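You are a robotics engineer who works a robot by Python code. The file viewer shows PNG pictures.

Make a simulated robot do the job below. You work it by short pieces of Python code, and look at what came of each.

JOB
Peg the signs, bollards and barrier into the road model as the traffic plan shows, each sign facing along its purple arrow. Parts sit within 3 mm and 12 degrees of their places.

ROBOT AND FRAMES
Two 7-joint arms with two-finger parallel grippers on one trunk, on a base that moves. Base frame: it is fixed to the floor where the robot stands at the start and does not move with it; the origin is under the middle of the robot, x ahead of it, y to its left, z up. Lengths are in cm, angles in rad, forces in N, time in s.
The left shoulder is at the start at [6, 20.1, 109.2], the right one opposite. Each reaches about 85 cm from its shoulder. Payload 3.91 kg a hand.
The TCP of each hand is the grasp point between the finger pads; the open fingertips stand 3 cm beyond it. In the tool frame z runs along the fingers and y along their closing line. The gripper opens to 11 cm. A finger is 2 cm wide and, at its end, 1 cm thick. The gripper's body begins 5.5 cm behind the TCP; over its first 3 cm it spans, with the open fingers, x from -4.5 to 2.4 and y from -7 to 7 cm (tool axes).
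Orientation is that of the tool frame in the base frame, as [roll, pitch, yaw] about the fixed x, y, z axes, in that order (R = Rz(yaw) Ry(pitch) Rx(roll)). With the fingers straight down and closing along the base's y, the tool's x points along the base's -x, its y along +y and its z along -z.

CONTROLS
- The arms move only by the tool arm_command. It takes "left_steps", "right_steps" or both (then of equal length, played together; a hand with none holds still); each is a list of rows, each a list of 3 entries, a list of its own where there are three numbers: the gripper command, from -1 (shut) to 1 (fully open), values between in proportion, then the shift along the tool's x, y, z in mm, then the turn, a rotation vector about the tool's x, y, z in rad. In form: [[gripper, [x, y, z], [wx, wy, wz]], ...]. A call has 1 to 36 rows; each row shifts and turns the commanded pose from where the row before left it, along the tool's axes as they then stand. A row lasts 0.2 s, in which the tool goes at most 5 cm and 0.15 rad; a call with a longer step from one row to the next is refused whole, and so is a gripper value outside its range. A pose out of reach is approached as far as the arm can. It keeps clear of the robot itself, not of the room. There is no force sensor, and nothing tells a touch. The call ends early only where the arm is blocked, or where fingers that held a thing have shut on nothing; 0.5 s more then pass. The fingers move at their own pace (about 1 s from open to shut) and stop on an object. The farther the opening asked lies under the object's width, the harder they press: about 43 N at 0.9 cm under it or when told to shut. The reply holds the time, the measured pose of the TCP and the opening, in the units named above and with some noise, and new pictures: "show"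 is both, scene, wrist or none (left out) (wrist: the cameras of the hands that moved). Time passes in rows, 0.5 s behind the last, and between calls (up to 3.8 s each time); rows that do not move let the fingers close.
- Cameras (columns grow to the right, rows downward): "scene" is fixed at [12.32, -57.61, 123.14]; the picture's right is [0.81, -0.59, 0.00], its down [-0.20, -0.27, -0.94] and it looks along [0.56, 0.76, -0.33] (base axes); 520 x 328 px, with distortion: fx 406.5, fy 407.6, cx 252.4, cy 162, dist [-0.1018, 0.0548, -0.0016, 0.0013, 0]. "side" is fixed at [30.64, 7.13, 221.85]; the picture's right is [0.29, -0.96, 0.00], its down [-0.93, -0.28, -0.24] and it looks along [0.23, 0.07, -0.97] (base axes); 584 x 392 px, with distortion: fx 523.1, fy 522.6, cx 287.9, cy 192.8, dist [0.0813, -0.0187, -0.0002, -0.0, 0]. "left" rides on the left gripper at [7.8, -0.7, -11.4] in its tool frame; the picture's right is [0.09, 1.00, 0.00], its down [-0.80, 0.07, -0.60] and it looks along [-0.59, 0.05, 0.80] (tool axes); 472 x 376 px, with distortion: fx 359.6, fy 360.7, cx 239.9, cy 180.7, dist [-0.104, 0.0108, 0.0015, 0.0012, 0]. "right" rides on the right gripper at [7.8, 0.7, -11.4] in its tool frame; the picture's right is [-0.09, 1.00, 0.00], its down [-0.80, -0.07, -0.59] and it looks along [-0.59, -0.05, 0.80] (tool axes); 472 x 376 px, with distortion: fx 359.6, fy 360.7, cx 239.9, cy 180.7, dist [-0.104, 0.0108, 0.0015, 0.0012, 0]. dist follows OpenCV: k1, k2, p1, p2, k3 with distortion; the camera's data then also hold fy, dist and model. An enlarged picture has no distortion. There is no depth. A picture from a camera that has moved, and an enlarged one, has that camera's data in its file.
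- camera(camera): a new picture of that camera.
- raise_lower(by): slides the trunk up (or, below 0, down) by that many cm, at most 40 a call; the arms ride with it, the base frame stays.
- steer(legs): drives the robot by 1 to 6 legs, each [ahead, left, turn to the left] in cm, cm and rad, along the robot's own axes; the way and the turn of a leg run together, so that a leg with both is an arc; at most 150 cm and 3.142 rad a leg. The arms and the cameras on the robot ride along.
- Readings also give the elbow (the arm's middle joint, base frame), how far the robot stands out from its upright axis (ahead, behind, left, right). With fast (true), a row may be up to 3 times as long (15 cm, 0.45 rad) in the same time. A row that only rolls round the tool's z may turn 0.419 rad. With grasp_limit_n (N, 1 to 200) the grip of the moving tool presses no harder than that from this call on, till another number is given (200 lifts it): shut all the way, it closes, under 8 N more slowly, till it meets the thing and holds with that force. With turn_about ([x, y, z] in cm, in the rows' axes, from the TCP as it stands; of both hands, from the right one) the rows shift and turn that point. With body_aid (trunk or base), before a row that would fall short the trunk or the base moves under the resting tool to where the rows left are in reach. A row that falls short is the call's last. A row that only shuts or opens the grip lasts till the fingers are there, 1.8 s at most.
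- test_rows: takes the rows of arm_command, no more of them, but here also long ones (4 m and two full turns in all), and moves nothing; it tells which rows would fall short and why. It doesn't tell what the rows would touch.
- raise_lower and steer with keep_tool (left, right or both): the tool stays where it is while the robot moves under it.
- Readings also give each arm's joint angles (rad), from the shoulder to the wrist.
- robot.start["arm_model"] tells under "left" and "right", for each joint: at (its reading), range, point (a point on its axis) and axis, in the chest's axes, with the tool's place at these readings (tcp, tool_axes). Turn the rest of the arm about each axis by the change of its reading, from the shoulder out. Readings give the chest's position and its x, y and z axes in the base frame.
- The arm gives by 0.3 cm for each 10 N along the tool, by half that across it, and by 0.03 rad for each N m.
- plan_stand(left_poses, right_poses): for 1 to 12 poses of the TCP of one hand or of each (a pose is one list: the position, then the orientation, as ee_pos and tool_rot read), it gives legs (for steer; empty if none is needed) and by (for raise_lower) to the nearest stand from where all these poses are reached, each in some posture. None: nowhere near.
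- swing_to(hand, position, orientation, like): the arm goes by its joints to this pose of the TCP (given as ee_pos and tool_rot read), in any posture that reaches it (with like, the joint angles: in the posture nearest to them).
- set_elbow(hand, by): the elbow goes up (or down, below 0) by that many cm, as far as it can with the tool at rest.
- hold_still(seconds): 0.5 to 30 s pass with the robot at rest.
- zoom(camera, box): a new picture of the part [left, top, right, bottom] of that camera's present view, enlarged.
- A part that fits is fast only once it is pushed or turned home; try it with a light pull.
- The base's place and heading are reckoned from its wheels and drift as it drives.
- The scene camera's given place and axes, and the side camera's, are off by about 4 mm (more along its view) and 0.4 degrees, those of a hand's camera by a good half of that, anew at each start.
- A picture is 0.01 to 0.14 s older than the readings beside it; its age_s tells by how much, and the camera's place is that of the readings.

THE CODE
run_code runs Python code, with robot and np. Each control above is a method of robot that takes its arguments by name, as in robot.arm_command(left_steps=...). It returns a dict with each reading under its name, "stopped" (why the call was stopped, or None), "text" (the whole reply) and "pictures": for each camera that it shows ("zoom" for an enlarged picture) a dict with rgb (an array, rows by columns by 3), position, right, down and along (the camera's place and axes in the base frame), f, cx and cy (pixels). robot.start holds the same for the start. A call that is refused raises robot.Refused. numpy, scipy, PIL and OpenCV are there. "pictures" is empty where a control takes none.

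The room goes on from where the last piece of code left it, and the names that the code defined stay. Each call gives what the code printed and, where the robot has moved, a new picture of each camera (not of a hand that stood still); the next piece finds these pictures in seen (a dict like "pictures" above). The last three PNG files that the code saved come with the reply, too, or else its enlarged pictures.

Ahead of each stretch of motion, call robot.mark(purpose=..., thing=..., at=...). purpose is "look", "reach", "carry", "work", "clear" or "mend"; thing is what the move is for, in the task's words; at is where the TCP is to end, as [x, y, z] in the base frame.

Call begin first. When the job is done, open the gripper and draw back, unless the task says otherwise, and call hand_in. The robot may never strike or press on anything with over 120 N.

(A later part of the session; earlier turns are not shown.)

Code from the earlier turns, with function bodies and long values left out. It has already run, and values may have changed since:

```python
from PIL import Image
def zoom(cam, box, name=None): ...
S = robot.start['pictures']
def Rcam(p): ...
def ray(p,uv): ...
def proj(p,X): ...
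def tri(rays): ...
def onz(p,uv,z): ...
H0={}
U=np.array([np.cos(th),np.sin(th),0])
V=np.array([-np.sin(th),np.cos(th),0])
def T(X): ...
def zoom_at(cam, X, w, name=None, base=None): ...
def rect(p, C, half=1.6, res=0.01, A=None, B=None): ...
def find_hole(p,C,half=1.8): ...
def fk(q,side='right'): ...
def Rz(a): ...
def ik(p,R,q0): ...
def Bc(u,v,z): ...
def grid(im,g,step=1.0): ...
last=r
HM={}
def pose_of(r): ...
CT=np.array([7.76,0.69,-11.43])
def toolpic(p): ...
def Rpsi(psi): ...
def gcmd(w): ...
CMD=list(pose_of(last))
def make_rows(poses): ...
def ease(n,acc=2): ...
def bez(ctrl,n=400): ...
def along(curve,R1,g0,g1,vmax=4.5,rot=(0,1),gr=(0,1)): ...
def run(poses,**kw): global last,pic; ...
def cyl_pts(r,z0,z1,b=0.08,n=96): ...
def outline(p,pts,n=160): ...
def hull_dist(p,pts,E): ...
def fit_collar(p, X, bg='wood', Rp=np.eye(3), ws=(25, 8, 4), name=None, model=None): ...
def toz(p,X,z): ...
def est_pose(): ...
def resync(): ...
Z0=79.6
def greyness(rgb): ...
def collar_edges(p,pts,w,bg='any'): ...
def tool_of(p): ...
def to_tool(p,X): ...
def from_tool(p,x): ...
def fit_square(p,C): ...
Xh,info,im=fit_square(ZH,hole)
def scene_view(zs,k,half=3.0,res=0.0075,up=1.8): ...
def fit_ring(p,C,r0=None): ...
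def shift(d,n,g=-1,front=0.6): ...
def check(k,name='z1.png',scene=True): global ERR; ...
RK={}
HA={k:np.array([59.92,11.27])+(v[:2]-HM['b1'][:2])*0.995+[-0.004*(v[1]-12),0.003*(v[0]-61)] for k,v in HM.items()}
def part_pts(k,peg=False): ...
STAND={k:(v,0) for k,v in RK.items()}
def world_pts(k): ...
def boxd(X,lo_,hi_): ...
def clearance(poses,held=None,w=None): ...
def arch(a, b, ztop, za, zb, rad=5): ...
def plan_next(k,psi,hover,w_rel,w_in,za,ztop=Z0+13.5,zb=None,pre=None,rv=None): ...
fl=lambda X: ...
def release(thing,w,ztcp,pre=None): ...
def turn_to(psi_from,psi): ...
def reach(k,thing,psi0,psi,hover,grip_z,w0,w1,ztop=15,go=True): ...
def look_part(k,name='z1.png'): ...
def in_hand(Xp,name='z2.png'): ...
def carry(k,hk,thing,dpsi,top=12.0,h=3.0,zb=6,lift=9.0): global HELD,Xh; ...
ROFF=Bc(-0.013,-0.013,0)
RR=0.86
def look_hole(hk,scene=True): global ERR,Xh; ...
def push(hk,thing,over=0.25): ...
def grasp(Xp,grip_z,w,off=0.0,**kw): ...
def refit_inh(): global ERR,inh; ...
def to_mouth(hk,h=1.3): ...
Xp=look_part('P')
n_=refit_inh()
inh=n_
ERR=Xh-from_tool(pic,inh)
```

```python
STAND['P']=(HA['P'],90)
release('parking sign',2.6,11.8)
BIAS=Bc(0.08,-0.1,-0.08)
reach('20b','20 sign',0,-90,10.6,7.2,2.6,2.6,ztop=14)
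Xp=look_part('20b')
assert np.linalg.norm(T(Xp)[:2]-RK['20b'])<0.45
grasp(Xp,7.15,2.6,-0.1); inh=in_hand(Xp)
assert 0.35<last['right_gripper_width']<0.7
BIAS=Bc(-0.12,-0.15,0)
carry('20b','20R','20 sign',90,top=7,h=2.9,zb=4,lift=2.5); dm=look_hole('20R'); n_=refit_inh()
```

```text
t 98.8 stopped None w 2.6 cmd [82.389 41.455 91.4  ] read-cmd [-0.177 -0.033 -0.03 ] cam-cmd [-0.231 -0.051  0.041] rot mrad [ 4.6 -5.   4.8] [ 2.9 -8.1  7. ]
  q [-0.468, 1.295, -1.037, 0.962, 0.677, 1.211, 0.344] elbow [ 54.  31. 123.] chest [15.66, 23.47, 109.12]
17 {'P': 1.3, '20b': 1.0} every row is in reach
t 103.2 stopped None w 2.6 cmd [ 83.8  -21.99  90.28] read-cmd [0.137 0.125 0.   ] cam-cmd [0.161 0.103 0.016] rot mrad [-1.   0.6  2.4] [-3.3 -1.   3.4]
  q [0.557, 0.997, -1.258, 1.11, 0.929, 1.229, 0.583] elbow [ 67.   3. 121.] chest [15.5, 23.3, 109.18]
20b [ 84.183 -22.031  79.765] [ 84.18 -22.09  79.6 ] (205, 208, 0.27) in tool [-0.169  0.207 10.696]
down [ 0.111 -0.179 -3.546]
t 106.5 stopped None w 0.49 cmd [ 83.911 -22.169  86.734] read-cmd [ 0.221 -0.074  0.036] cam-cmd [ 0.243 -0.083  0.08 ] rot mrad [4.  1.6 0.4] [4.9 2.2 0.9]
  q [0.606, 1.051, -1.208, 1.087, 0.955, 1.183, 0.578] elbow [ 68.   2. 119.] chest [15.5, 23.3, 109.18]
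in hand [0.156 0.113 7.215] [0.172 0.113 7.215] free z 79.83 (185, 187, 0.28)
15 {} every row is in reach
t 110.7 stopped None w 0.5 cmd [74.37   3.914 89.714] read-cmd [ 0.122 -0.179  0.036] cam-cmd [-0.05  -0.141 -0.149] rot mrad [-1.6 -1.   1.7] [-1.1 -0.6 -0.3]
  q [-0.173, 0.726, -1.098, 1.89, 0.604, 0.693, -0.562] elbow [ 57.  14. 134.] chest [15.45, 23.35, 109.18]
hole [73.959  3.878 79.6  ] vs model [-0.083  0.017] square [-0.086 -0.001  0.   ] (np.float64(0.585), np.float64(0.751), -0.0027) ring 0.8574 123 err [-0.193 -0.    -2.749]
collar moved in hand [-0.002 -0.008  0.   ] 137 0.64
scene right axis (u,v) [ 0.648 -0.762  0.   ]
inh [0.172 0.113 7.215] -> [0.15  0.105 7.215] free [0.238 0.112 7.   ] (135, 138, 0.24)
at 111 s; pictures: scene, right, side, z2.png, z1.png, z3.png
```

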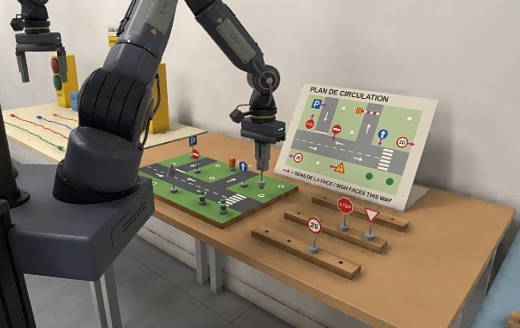

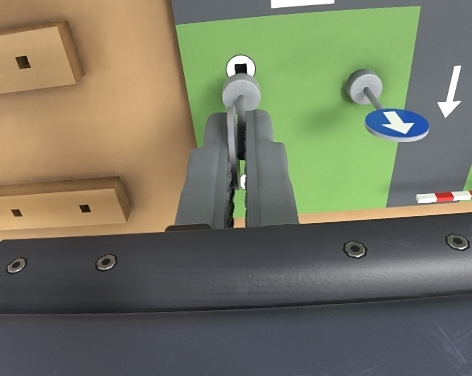

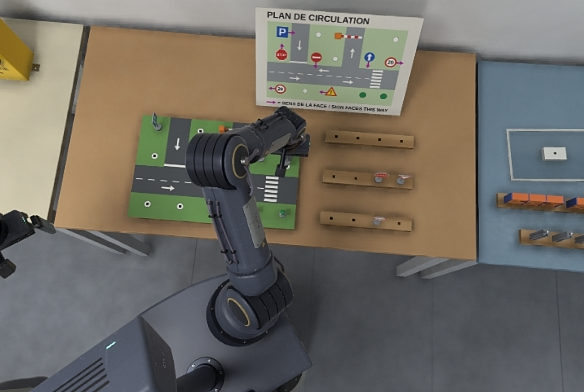

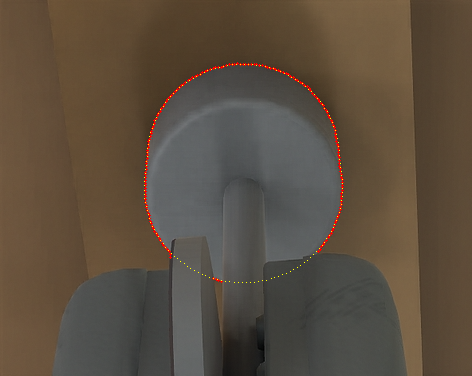

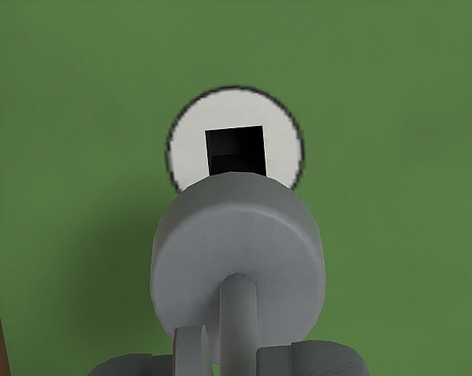

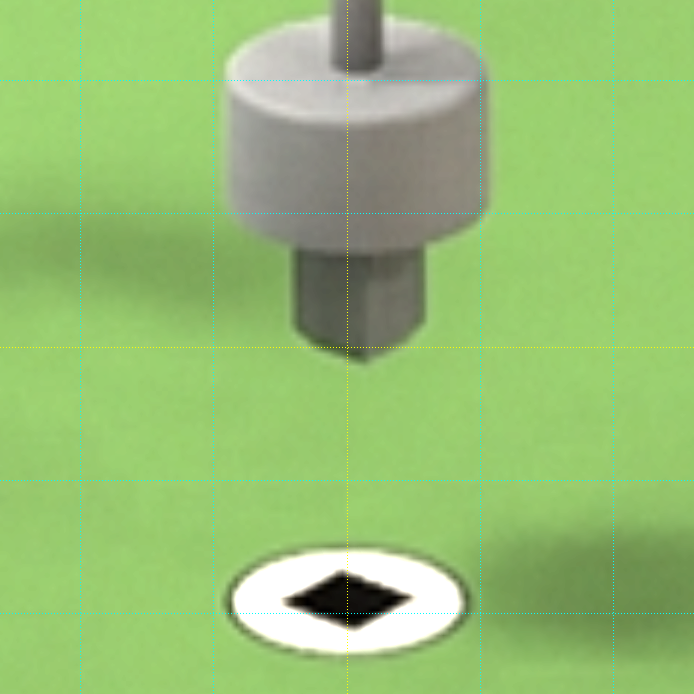

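```python
def refit_inh():
    z=zoom_at('right',from_tool(pic,inh)+[0,0,.8],90,None,pic); Xf,info,_=fit_collar(z,from_tool(z,inh),'grass',ws=(12,6,4)); x=to_tool(z,Xf)
    zz=0.7*(x[2]+0.125)+0.3*inh[2]; n=CT+(x-CT)*(zz-CT[2])/(x[2]-CT[2]); print('inh',inh,'->',n,'free',x,info); return n
def check(k,name='z1.png',scene=True):
    global ERR
    z=dict(zoom_at('right',Xh,79,name,pic)); z['position']=z['position']+est_pose()[0]-tool_of(z)[0]; c=from_tool(z,inh)
    Cr,_,n=fit_ring(z,Xh,RR); ERR=Cr-ROFF-c; print('hole',T(Cr-ROFF),n,'collar',T(c),'err',T(ERR))
    if scene:
        zs=zoom_at('scene',H0[k]+[0,0,2],87,None,S['scene']); Image.fromarray(scene_view(zs,k,2,up=1)).save('z2.png')
inh=refit_inh(); check('20R',None,False)
to_mouth('20R',1.3)
if np.linalg.norm(ERR[:2])<0.2: push('20R','20 sign',0.25)
```

```text
inh [0.172 0.113 7.215] -> [0.176 0.107 7.152] free [0.237 0.112 7.   ] (135, 138, 0.24)
hole [74.076  3.857 79.6  ] 123 collar [74.235  3.853 82.505] err [-0.159  0.004 -2.905]
t 111.6 stopped None w 0.5 cmd [74.259  3.916 88.109] read-cmd [ 0.004 -0.154  0.031] cam-cmd [-0.13  -0.119 -0.039] rot mrad [-1.6 -1.   1.7] [-1.7 -1.2 -0.3]
  q [-0.131, 0.75, -1.051, 1.895, 0.632, 0.651, -0.583] elbow [ 58.  14. 134.] chest [15.46, 23.35, 109.18]
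hole [74.042  3.765 79.6  ] 82 collar [74.029  3.875 80.952] err [ 0.013 -0.111 -1.352]
scene right axis (u,v) [ 0.648 -0.762  0.   ]
t 112.9 stopped None w 0.5 cmd [74.272  3.806 86.507] read-cmd [ 0.143 -0.096  0.203] cam-cmd [ 0.009 -0.087  0.242] rot mrad [ 0.6 -1.   1.7] [-0.1 -1.1  0.7]
  q [-0.082, 0.77, -1.005, 1.888, 0.656, 0.621, -0.607] elbow [ 59.  14. 133.] chest [15.58, 23.42, 109.27]
collar height -0.023
scene right axis (u,v) [ 0.648 -0.762  0.   ]
at 113 s; pictures: scene, right, side, z2.png, z1.png, z3.png
```

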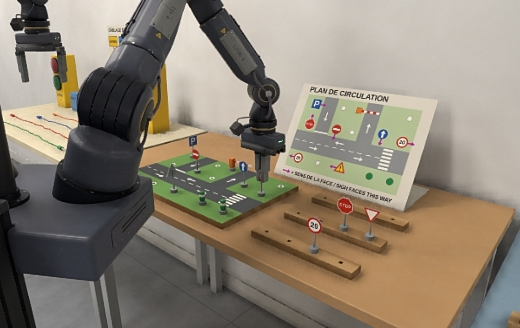

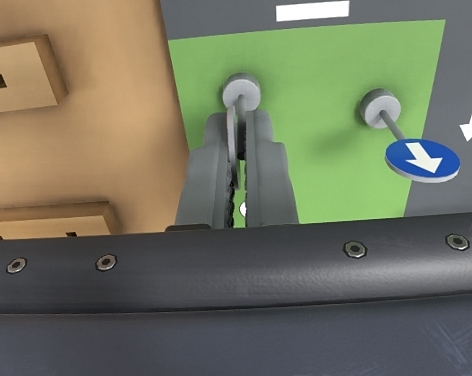

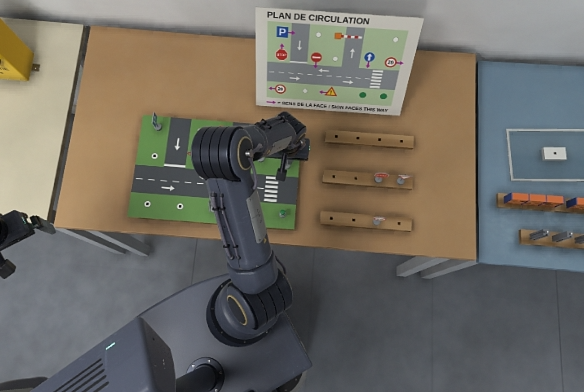

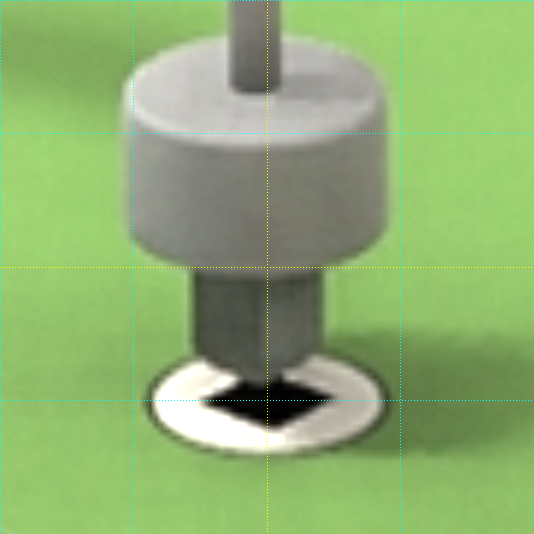

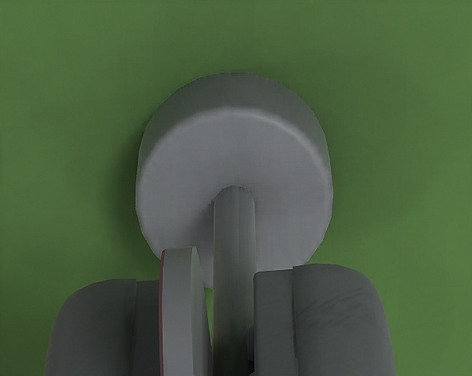

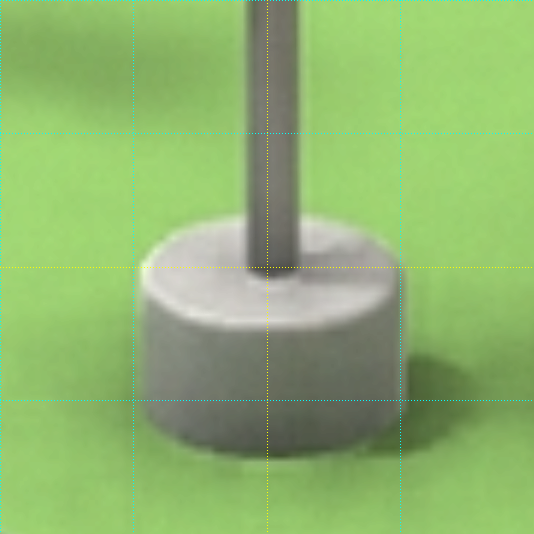

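```python
STAND['20b']=(HA['20R'],90)
release('20 sign',2.6,11.8)
BIAS=Bc(0.02,-0.1,-0.08)
reach('STOP','STOP sign',0,-90,10.7,7.2,2.6,2.6,ztop=13.5)
Xp=look_part('STOP')
assert np.linalg.norm(T(Xp)[:2]-RK['STOP'])<0.45
grasp(Xp,7.15,2.6,-0.1); inh=in_hand(Xp)
assert 0.35<last['right_gripper_width']<0.7
BIAS=Bc(-0.12,-0.05,0)
carry('STOP','STOP','STOP sign',180,top=12.5,h=2.9,zb=7,lift=6); dm=look_hole('STOP'); n_=refit_inh()
```

```text
t 114.8 stopped None w 2.61 cmd [74.272  3.806 91.4  ] read-cmd [ 0.036 -0.216  0.03 ] cam-cmd [-0.033 -0.265 -0.027] rot mrad [0.6 1.  1.7] [-0.   1.   0.9]
  q [-0.22, 0.698, -1.15, 1.887, 0.572, 0.737, -0.545] elbow [ 56.  14. 135.] chest [15.6, 23.44, 109.15]
15 {'blue': 3.4, 'STOP': 1.0, 'yield': 3.3, '20b': 1.4} every row is in reach
t 118.2 stopped None w 2.61 cmd [ 71.88 -21.99  90.38] read-cmd [ 0.172 -0.084 -0.08 ] cam-cmd [ 0.033 -0.135 -0.08 ] rot mrad [5.  1.6 4.4] [4.1 3.2 6.1]
  q [0.45, 0.84, -1.319, 1.587, 0.942, 1.045, 0.253] elbow [ 65.   4. 127.] chest [15.63, 23.39, 109.19]
STOP [ 72.05  -22.053  79.798] [ 72.045 -22.122  79.6  ] (198, 205, 0.26) in tool [-0.042  0.166 10.7  ]
down [ 0.055 -0.027 -3.55 ]
t 121.4 stopped None w 0.49 cmd [ 71.935 -22.017  86.83 ] read-cmd [ 0.03   0.064 -0.09 ] cam-cmd [ 0.077  0.021 -0.203] rot mrad [4.  0.6 4.4] [1.8 1.1 4.8]
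  q [0.504, 0.89, -1.243, 1.588, 0.995, 0.977, 0.227] elbow [ 66.   3. 125.] chest [15.57, 23.15, 109.18]
in hand [-0.027  0.107  7.026] [-0.023  0.107  7.026] free z 79.65 (166, 170, 0.26)
28 {'yield': 2.0, 'noentry': 3.2, '20b': 3.3} every row is in reach
t 127.4 stopped None w 0.5 cmd [74.039 41.437 89.527] read-cmd [-0.269  0.096  0.063] cam-cmd [-0.171  0.092 -0.021] rot mrad [ 1.  -0.4 -0.1] [ 3.2 -3.   0.6]
  q [-0.559, 1.11, -0.723, 1.321, 0.365, 0.929, -1.044] elbow [ 52.  29. 129.] chest [15.64, 23.56, 109.26]
hole [73.922 41.356 79.6  ] vs model [ 0.102 -0.042] square [-0.    -0.027  0.   ] (np.float64(0.752), np.float64(0.701), 0.0053) ring 0.8589 130 err [ 0.14  -0.219 -2.879]
collar moved in hand [-0.001 -0.     0.   ] 123 0.19
scene right axis (u,v) [ 0.804 -0.595  0.   ]
inh [-0.023  0.107  7.026] -> [-0.048  0.107  7.072] free [-0.003  0.111  6.966] (127, 127, 0.25)
at 127 s; pictures: scene, right, side, z2.png, z1.png, z3.png
```

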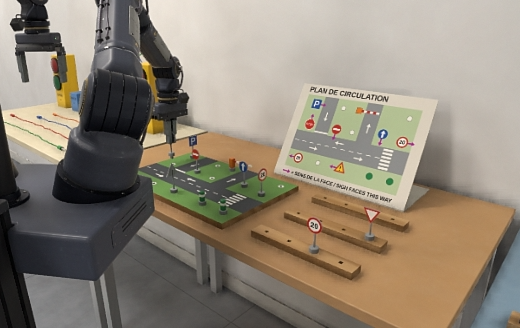

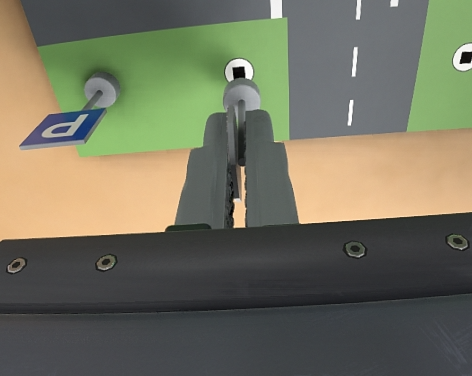

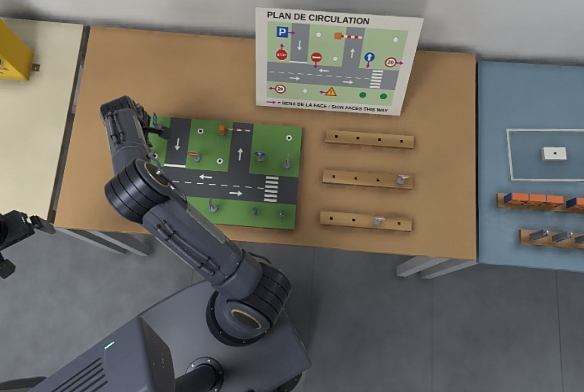

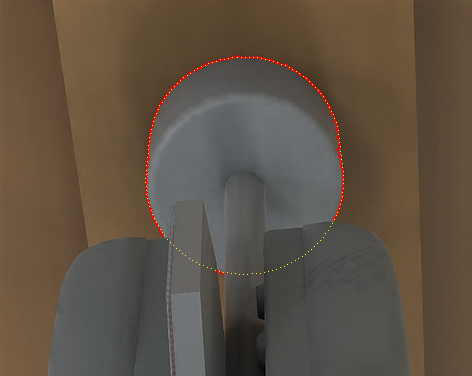

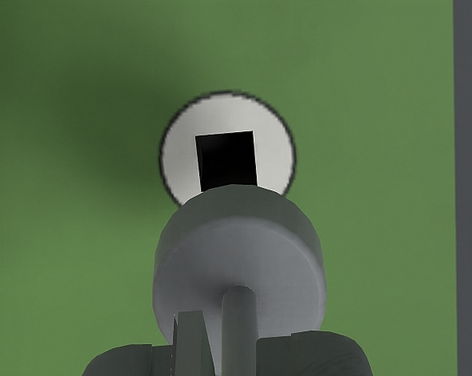

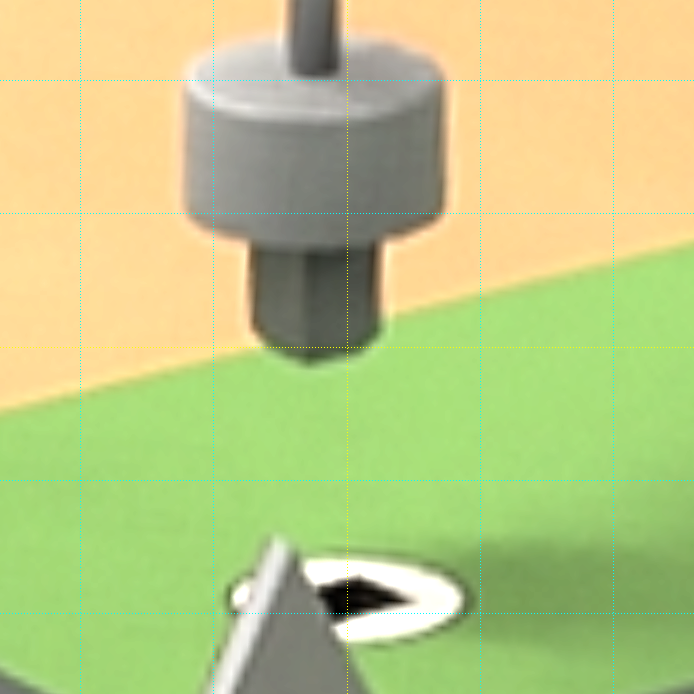

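```python
inh=n_; check('STOP',None,False)
to_mouth('STOP',1.3)
if np.linalg.norm(ERR[:2])<0.2: push('STOP','STOP sign',0.25)
```

```text
hole [73.872 41.372 79.6  ] 130 collar [73.733 41.603 82.476] err [ 0.14  -0.23  -2.876]
t 128.5 stopped None w 0.5 cmd [74.148 41.258 87.951] read-cmd [-0.097 -0.04   0.169] cam-cmd [-0.217 -0.043 -0.036] rot mrad [ 0.  -0.6  6.9] [ 1.9 -1.3  8.2]
  q [-0.534, 1.134, -0.705, 1.319, 0.367, 0.897, -1.059] elbow [ 53.  29. 128.] chest [15.63, 23.56, 109.25]
hole [73.819 41.355 79.6  ] 80 collar [73.892 41.278 80.946] err [-0.074  0.077 -1.346]
scene right axis (u,v) [ 0.804 -0.595  0.   ]
t 129.6 stopped None w 0.5 cmd [74.074 41.336 86.356] read-cmd [-0.123  0.037  0.454] cam-cmd [-0.114 -0.108  0.345] rot mrad [ 0.  -2.6  6.9] [-1.7 -4.5  7.8]
  q [-0.522, 1.159, -0.693, 1.318, 0.368, 0.873, -1.058] elbow [ 53.  29. 127.] chest [15.61, 23.53, 109.27]
collar height 0.083
scene right axis (u,v) [ 0.804 -0.595  0.   ]
at 130 s; pictures: scene, right, side, z2.png, z1.png, z3.png
```

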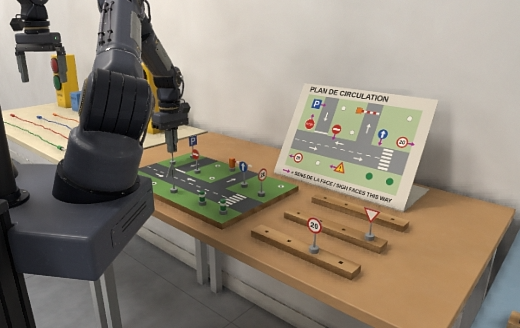

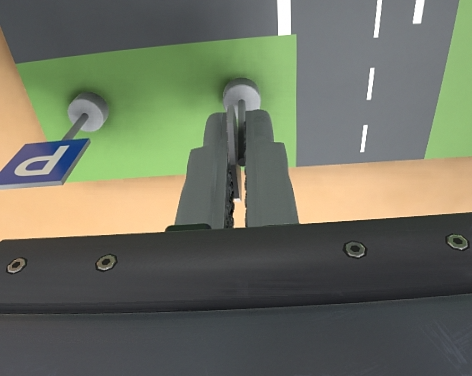

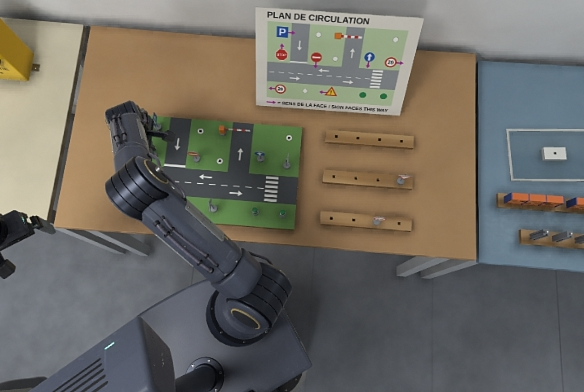

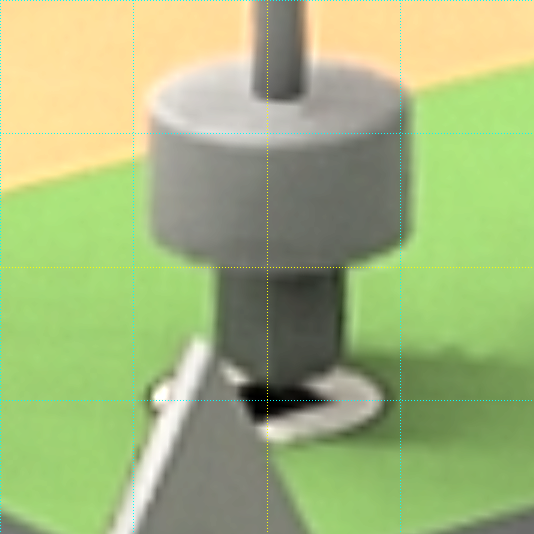

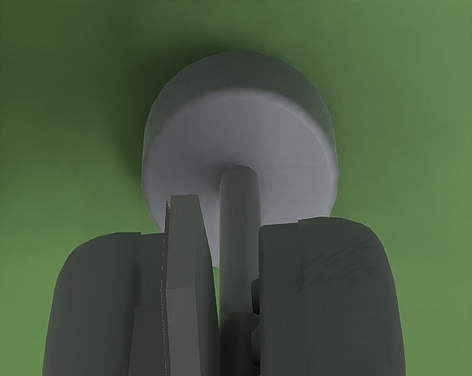

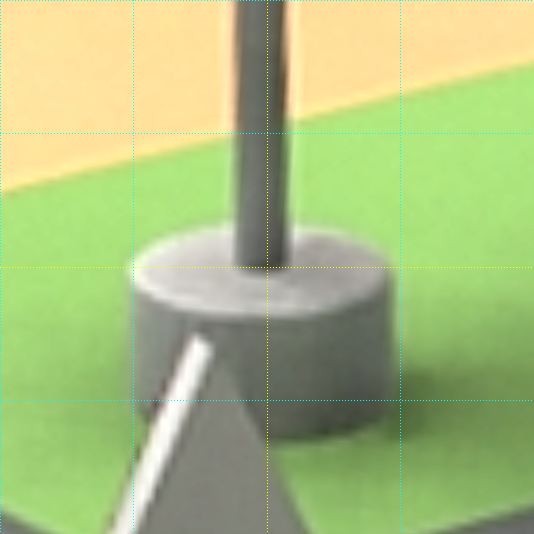

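```python
STAND['STOP']=(HA['STOP'],180)
release('STOP sign',2.6,11.9)
BIAS=Bc(0.1,-0.25,-0.1)
reach('20a','second 20 sign',90,90,10.6,7.2,2.6,2.6,ztop=14.5)
assert not last['stopped']
Xp=look_part('20a')
assert np.linalg.norm(T(Xp)[:2]-RK['20a'])<0.45 and last['right_joint angles'][6]>-2.9
grasp(Xp,7.15,2.6,-0.1); inh=in_hand(Xp)
```

```text
t 132.1 stopped None w 2.58 cmd [74.074 41.336 91.5  ] read-cmd [-0.076  0.068  0.09 ] cam-cmd [-0.181 -0.041 -0.009] rot mrad [-2.  -2.6  6.9] [-0.4 -3.9  7.9]
  q [-0.574, 1.08, -0.738, 1.316, 0.351, 0.969, -1.047] elbow [ 52.  28. 130.] chest [15.61, 23.59, 109.19]
18 {'20a': 1.1, 'STOP': 1.5, 'noentry': 3.3} every row is in reach
t 136.8 stopped None w 2.58 cmd [ 59.82 -21.84  90.3 ] read-cmd [ 0.14 -0.03 -0.1 ] cam-cmd [ 0.075  0.022 -0.053] rot mrad [ 0.  -0.6  6.9] [ 0.8 -0.6  7. ]
  q [0.78, 0.356, -0.815, 1.944, 0.415, 0.627, -2.801] elbow [ 53.  -5. 136.] chest [15.58, 23.33, 109.17]
20a [ 60.052 -22.13   79.766] [ 60.058 -22.073  79.6  ] (215, 215, 0.26) in tool [ 0.265 -0.154 10.647]
down [ 0.058 -0.26  -3.497]
t 139.8 stopped None w 0.49 cmd [ 59.878 -22.1    86.803] read-cmd [ 0.069  0.028 -0.033] cam-cmd [ 0.195 -0.019 -0.208] rot mrad [ 5.  -1.6  6.9] [ 6.5 -4.7  9. ]
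  q [0.974, 0.424, -0.606, 1.934, 0.436, 0.536, -2.824] elbow [ 55.  -7. 134.] chest [15.61, 23.3, 109.11]
in hand [ 0.099 -0.041  6.994] [ 0.106 -0.04   6.994] free z 79.7 (180, 183, 0.26)
at 140 s; pictures: scene, right, side, z1.png, z2.png
```

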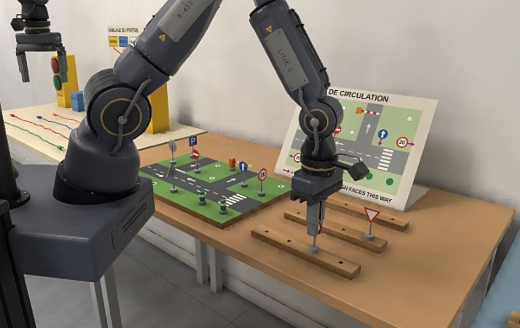

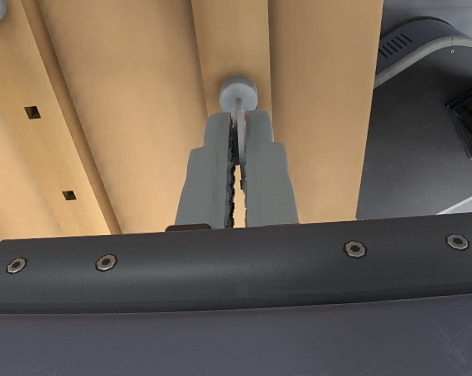

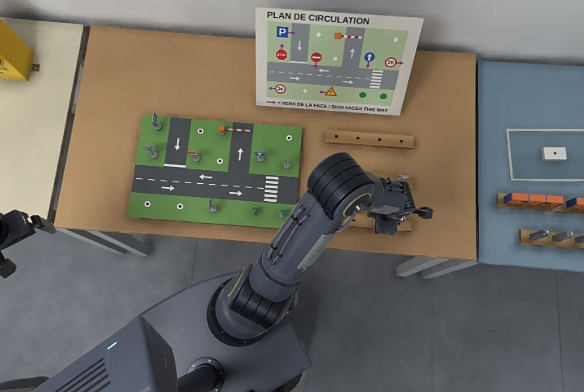

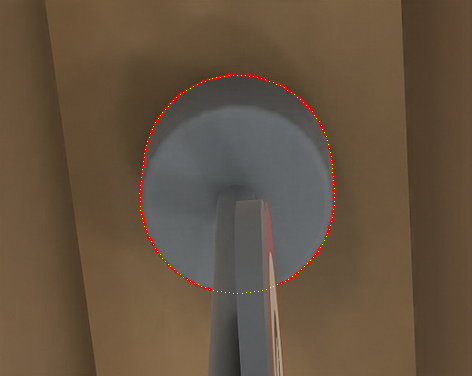

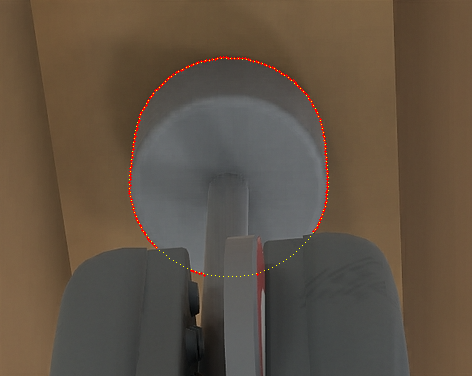

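```python
arch0=arch
def arch(a,b,*aa,**kw):
    c=arch0(a,b,*aa,**kw); f=((c-a)@V)/((b-a)@V); return c+np.outer(5*np.sin(np.pi*f),U)
BIAS=Bc(-0.1,-0.15,0)
try: carry('20a','20L','second 20 sign',-90,top=11.5,h=2.9,zb=4.5,lift=3)
finally: arch=arch0
dm=look_hole('20L'); n_=refit_inh()
```

```text
21 {'warn': 2.6} every row is in reach
t 145.2 stopped None w 0.49 cmd [59.961 41.545 89.494] read-cmd [-0.143 -0.23   0.066] cam-cmd [-0.152 -0.341 -0.015] rot mrad [-1.6 -5.   3.7] [-0.2 -7.6  5. ]
  q [-0.518, 0.871, -0.195, 1.738, -0.284, 0.691, 1.203] elbow [ 52.  22. 134.] chest [15.5, 23.43, 109.15]
hole [59.945 41.26  79.6  ] vs model [ 0.143 -0.062] square [-0.173 -0.001  0.   ] (np.float64(0.757), np.float64(0.754), 0.0579) ring 0.8647 109 err [ 0.189  0.097 -2.885]
collar moved in hand [0.027 0.009 0.   ] 131 0.5
scene right axis (u,v) [ 0.857 -0.515  0.   ]
inh [ 0.106 -0.04   6.994] -> [ 0.074 -0.029  7.013] free [ 0.123 -0.024  6.896] (120, 126, 0.45)
at 145 s; pictures: scene, right, side, z1.png, z3.png
```

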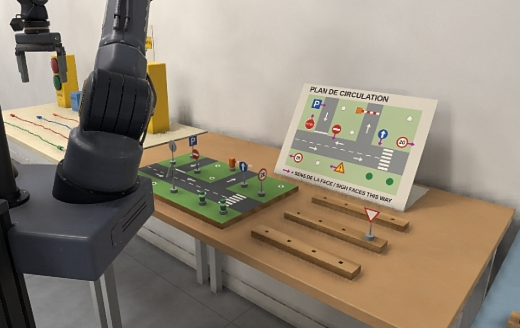

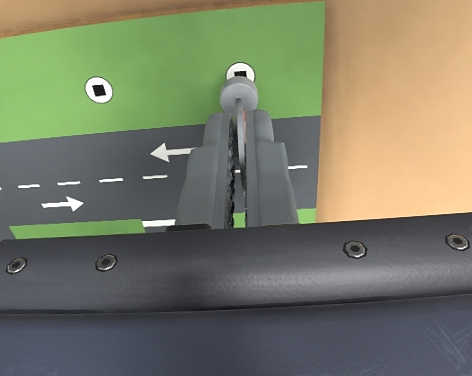

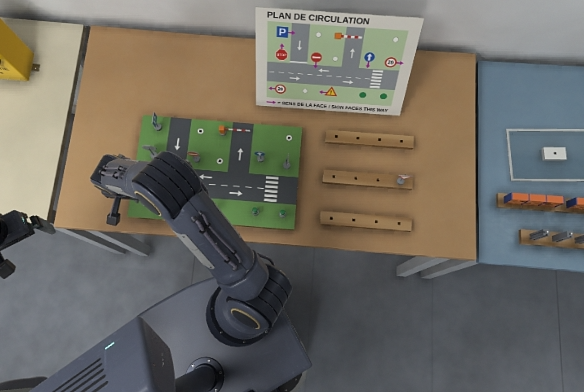

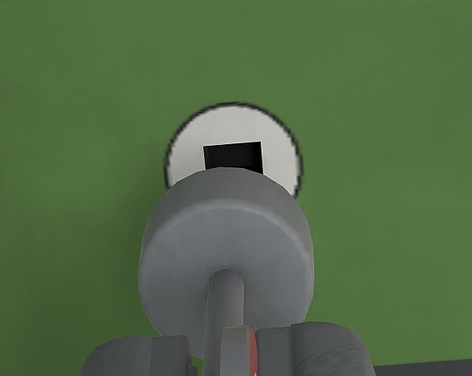

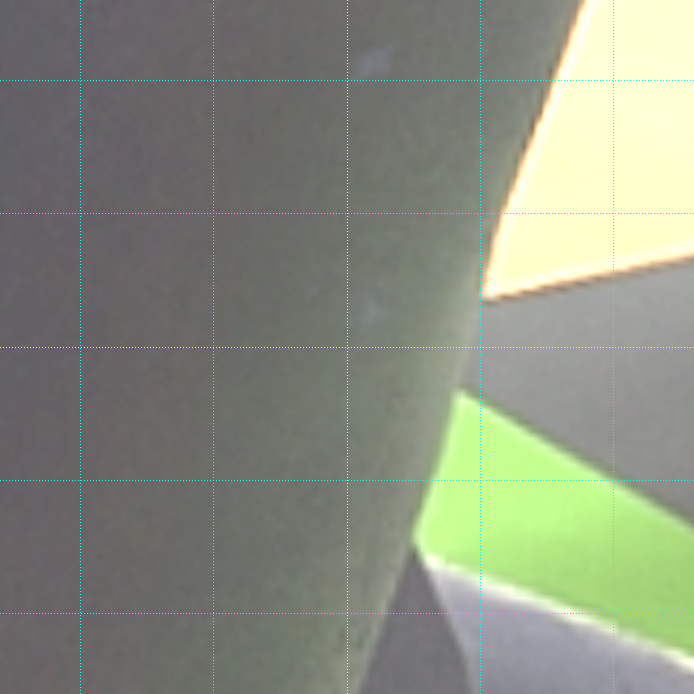

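```python
inh=n_; check('20L',None,False)
to_mouth('20L',1.3)
if np.linalg.norm(ERR[:2])<0.2: push('20L','second 20 sign',0.25)
refit_inh()
```

```text
hole [59.963 41.313 79.6  ] 109 collar [59.793 41.23  82.507] err [ 0.171  0.084 -2.907]
t 146.0 stopped None w 0.49 cmd [60.081 41.604 87.888] read-cmd [-0.191 -0.242  0.162] cam-cmd [-0.296 -0.191  0.017] rot mrad [-1.6 -5.   3.7] [-0.3 -7.   6.5]
  q [-0.51, 0.909, -0.199, 1.731, -0.286, 0.656, 1.203] elbow [ 53.  24. 133.] chest [15.5, 23.45, 109.15]
hole [59.855 41.286 79.6  ] 80 collar [59.812 41.356 80.964] err [ 0.043 -0.071 -1.364]
scene right axis (u,v) [ 0.857 -0.515  0.   ]
t 147.2 stopped None w 0.49 cmd [60.124 41.533 86.273] read-cmd [-0.211 -0.115  0.457] cam-cmd [-0.098 -0.279  0.373] rot mrad [-2.6 -1.   3.7] [-2.1 -4.5  4.1]
  q [-0.496, 0.942, -0.199, 1.723, -0.286, 0.634, 1.199] elbow [ 53.  24. 132.] chest [15.45, 23.4, 109.17]
collar height 0.075
scene right axis (u,v) [ 0.857 -0.515  0.   ]
inh [ 0.074 -0.029  7.013] -> [ 0.084 -0.038  7.02 ] free [ 0.135 -0.033  6.898] (177, 180, 0.28)
at 147 s; pictures: scene, right, side, z2.png, z1.png, z3.png
```

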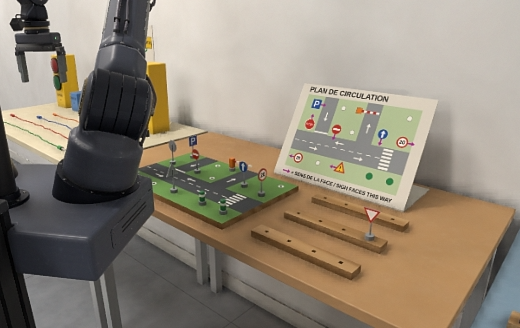

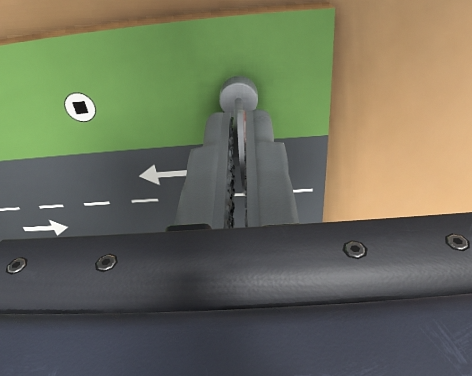

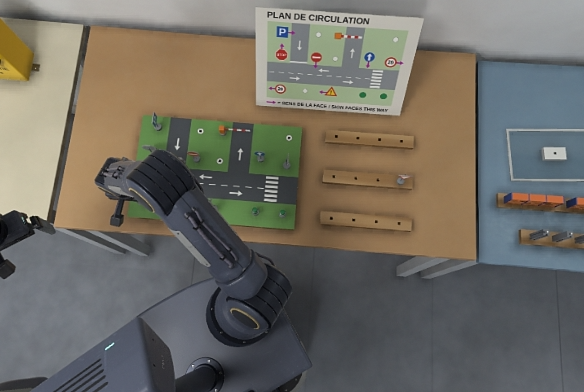

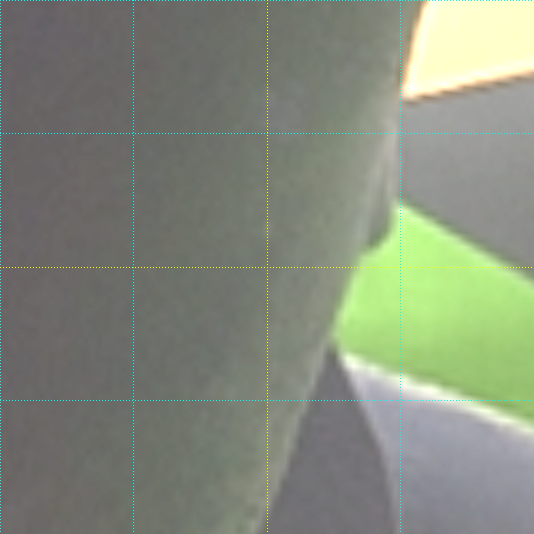

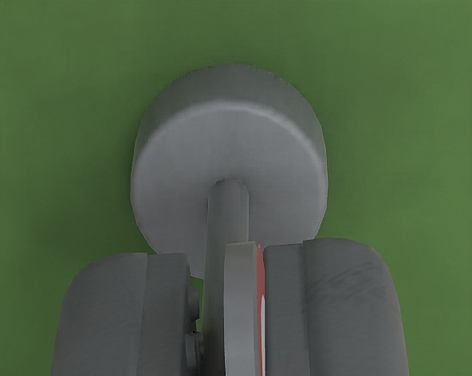

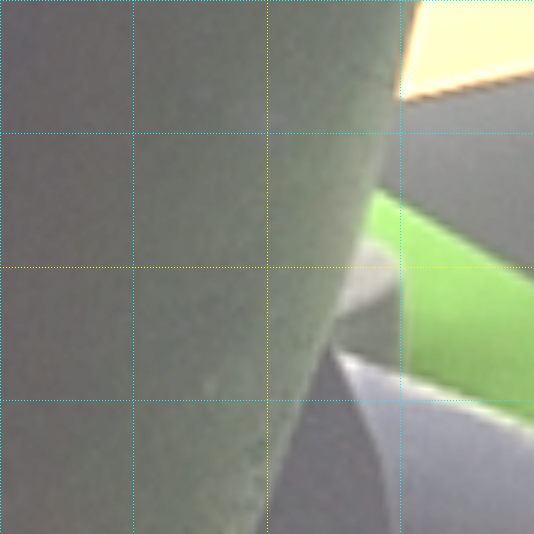

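```python
STAND['20a']=(HA['20L'],-90)
b=Bc(68,-10,106); a=np.r_[CMD[0][:2],Z0+13]
c=np.vstack([bez([CMD[0],a],40)[:-1],bez([a,a+[0,0,9],Bc(70,25,106),b])])
P=[(CMD[0].copy(),CMD[1].copy(),gcmd(2.8))]+along(c,np.array([0,0,-0.4]),gcmd(2.8),1,vmax=4.5,rot=(0.2,1),gr=(0.1,0.7))
cl=clearance(P); t=robot.test_rows(right_steps=make_rows(P))['text']; print(cl,t)
assert t.startswith('every row') and min(cl.values())>0.5
robot.mark(purpose='clear',thing='second 20 sign',at=fl(b)); run(P)
zoom('side',[120,100,312,235],'z1.png'); zoom('scene',[130,125,290,225],'z2.png'); zoom('side',[250,0,430,120],'z3.png');
```

```text
{'20a': 1.0} every row is in reach
t 151.9 stopped None w 10.99 cmd [ 68. -10. 106.] read-cmd [ 0.016 -0.397 -0.16 ] cam-cmd [ 0.008 -0.537 -0.117] rot mrad [3.6 1.8 2.6] [ 0.1 -0.7  2.6]
  q [0.12, -0.054, -0.791, 1.827, -0.279, 1.086, 0.171] elbow [ 41.  -4. 141.] chest [15.54, 23.46, 109.24]
at 152 s; pictures: scene, right, side, z1.png, z2.png, z3.png
```

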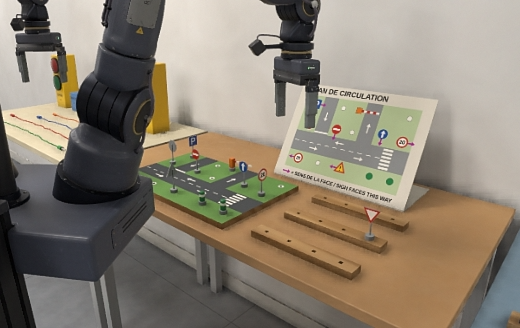

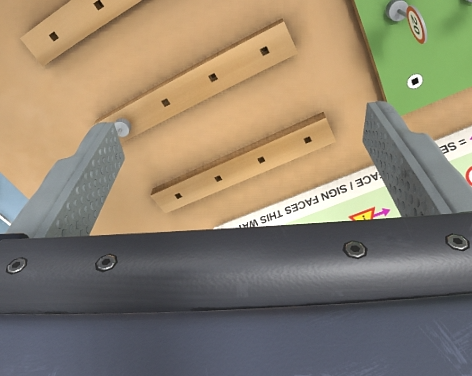

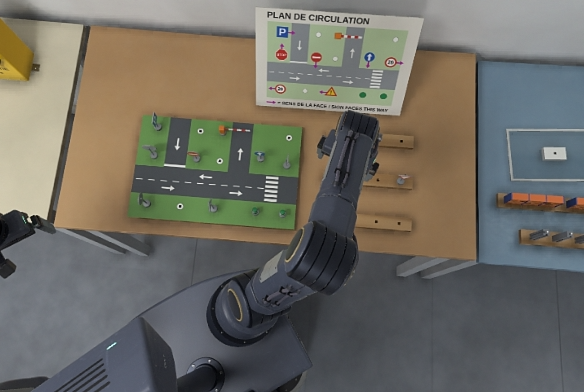

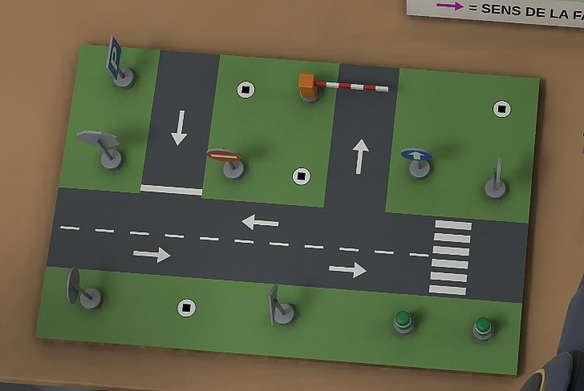

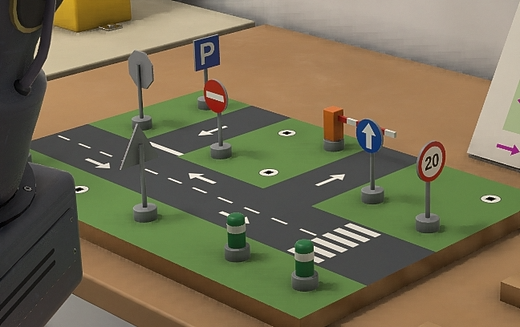

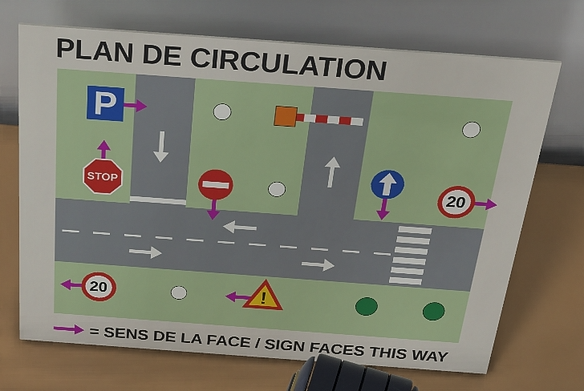

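```python
import io,contextlib
for k in ('e1','e2','e3','e4'):
    X=Bc(*HM[k]); z=zoom_at('side',X,97,None,S['side']); print(k,'moved',T(find_hole(z,X)[0])-HM[k])
ta=[];tb=[]
for k in ('P','STOP','noentry','bar','blue','20R','20L','warn','b1','b2'):
    X=Bc(*HM[k]); z=zoom_at('side',X+[0,0,2],97,None,S['side']); im,g=rect(z,X+[0,0,1],1.5,0.015); ta.append(grid(np.clip(im*1.5,0,255).astype(np.uint8),g))
    zs=zoom_at('scene',H0[k]+[0,0,3],87,None,S['scene'])
    with contextlib.redirect_stdout(io.StringIO()): tb.append(scene_view(zs,k,5,0.025,up=4)[:,100:301])
Image.fromarray(np.vstack([np.hstack(ta[:5]),np.hstack(ta[5:])])).save('z1.png'); Image.fromarray(np.vstack([np.hstack(tb[:5]),np.hstack(tb[5:])])).save('z2.png')
zoom('left',[0,0,200,160],'z3.png');
```

```text
e1 moved [0.01  0.006 0.   ]
e2 moved [-0.003 -0.     0.   ]
e3 moved [ 0. -0.  0.]
e4 moved [ 0.001 -0.002  0.   ]
at 152 s; pictures: z1.png, z2.png, z3.png
```

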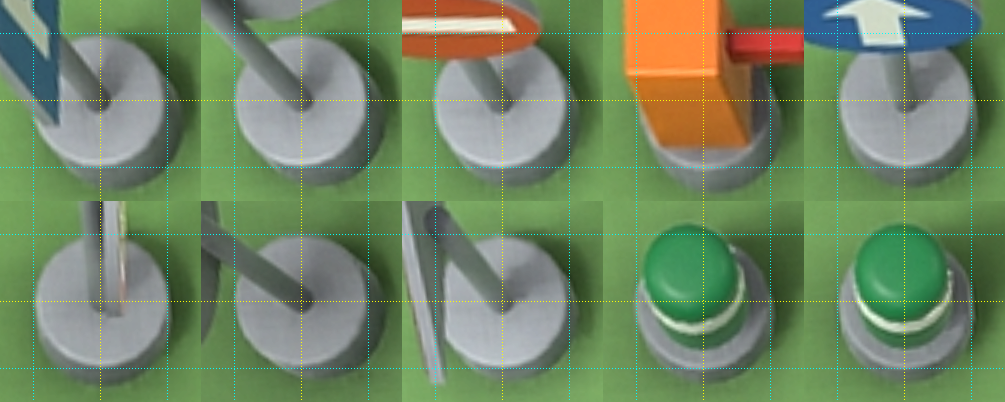

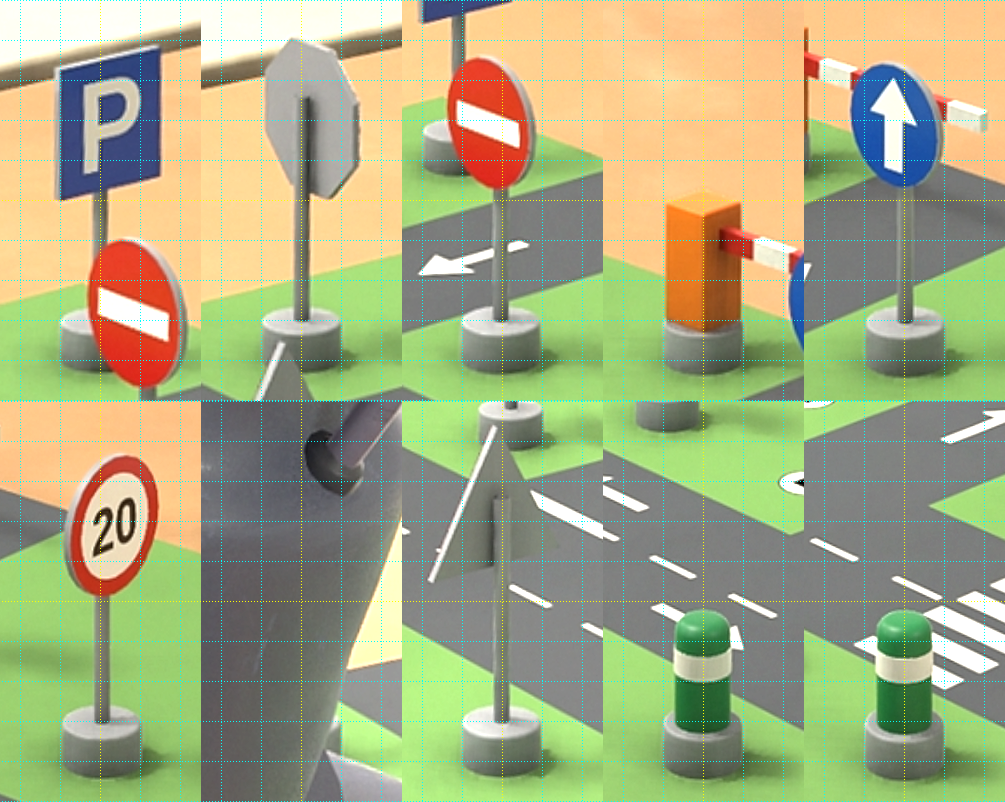

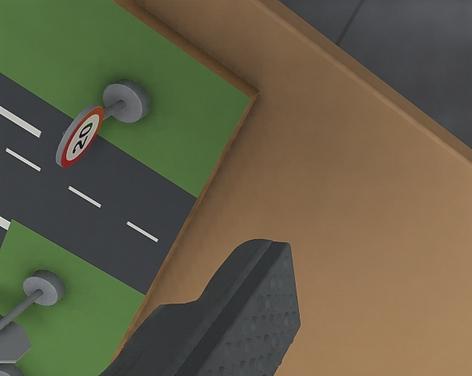

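Request:
hand_in()

```text
Handed in.
```

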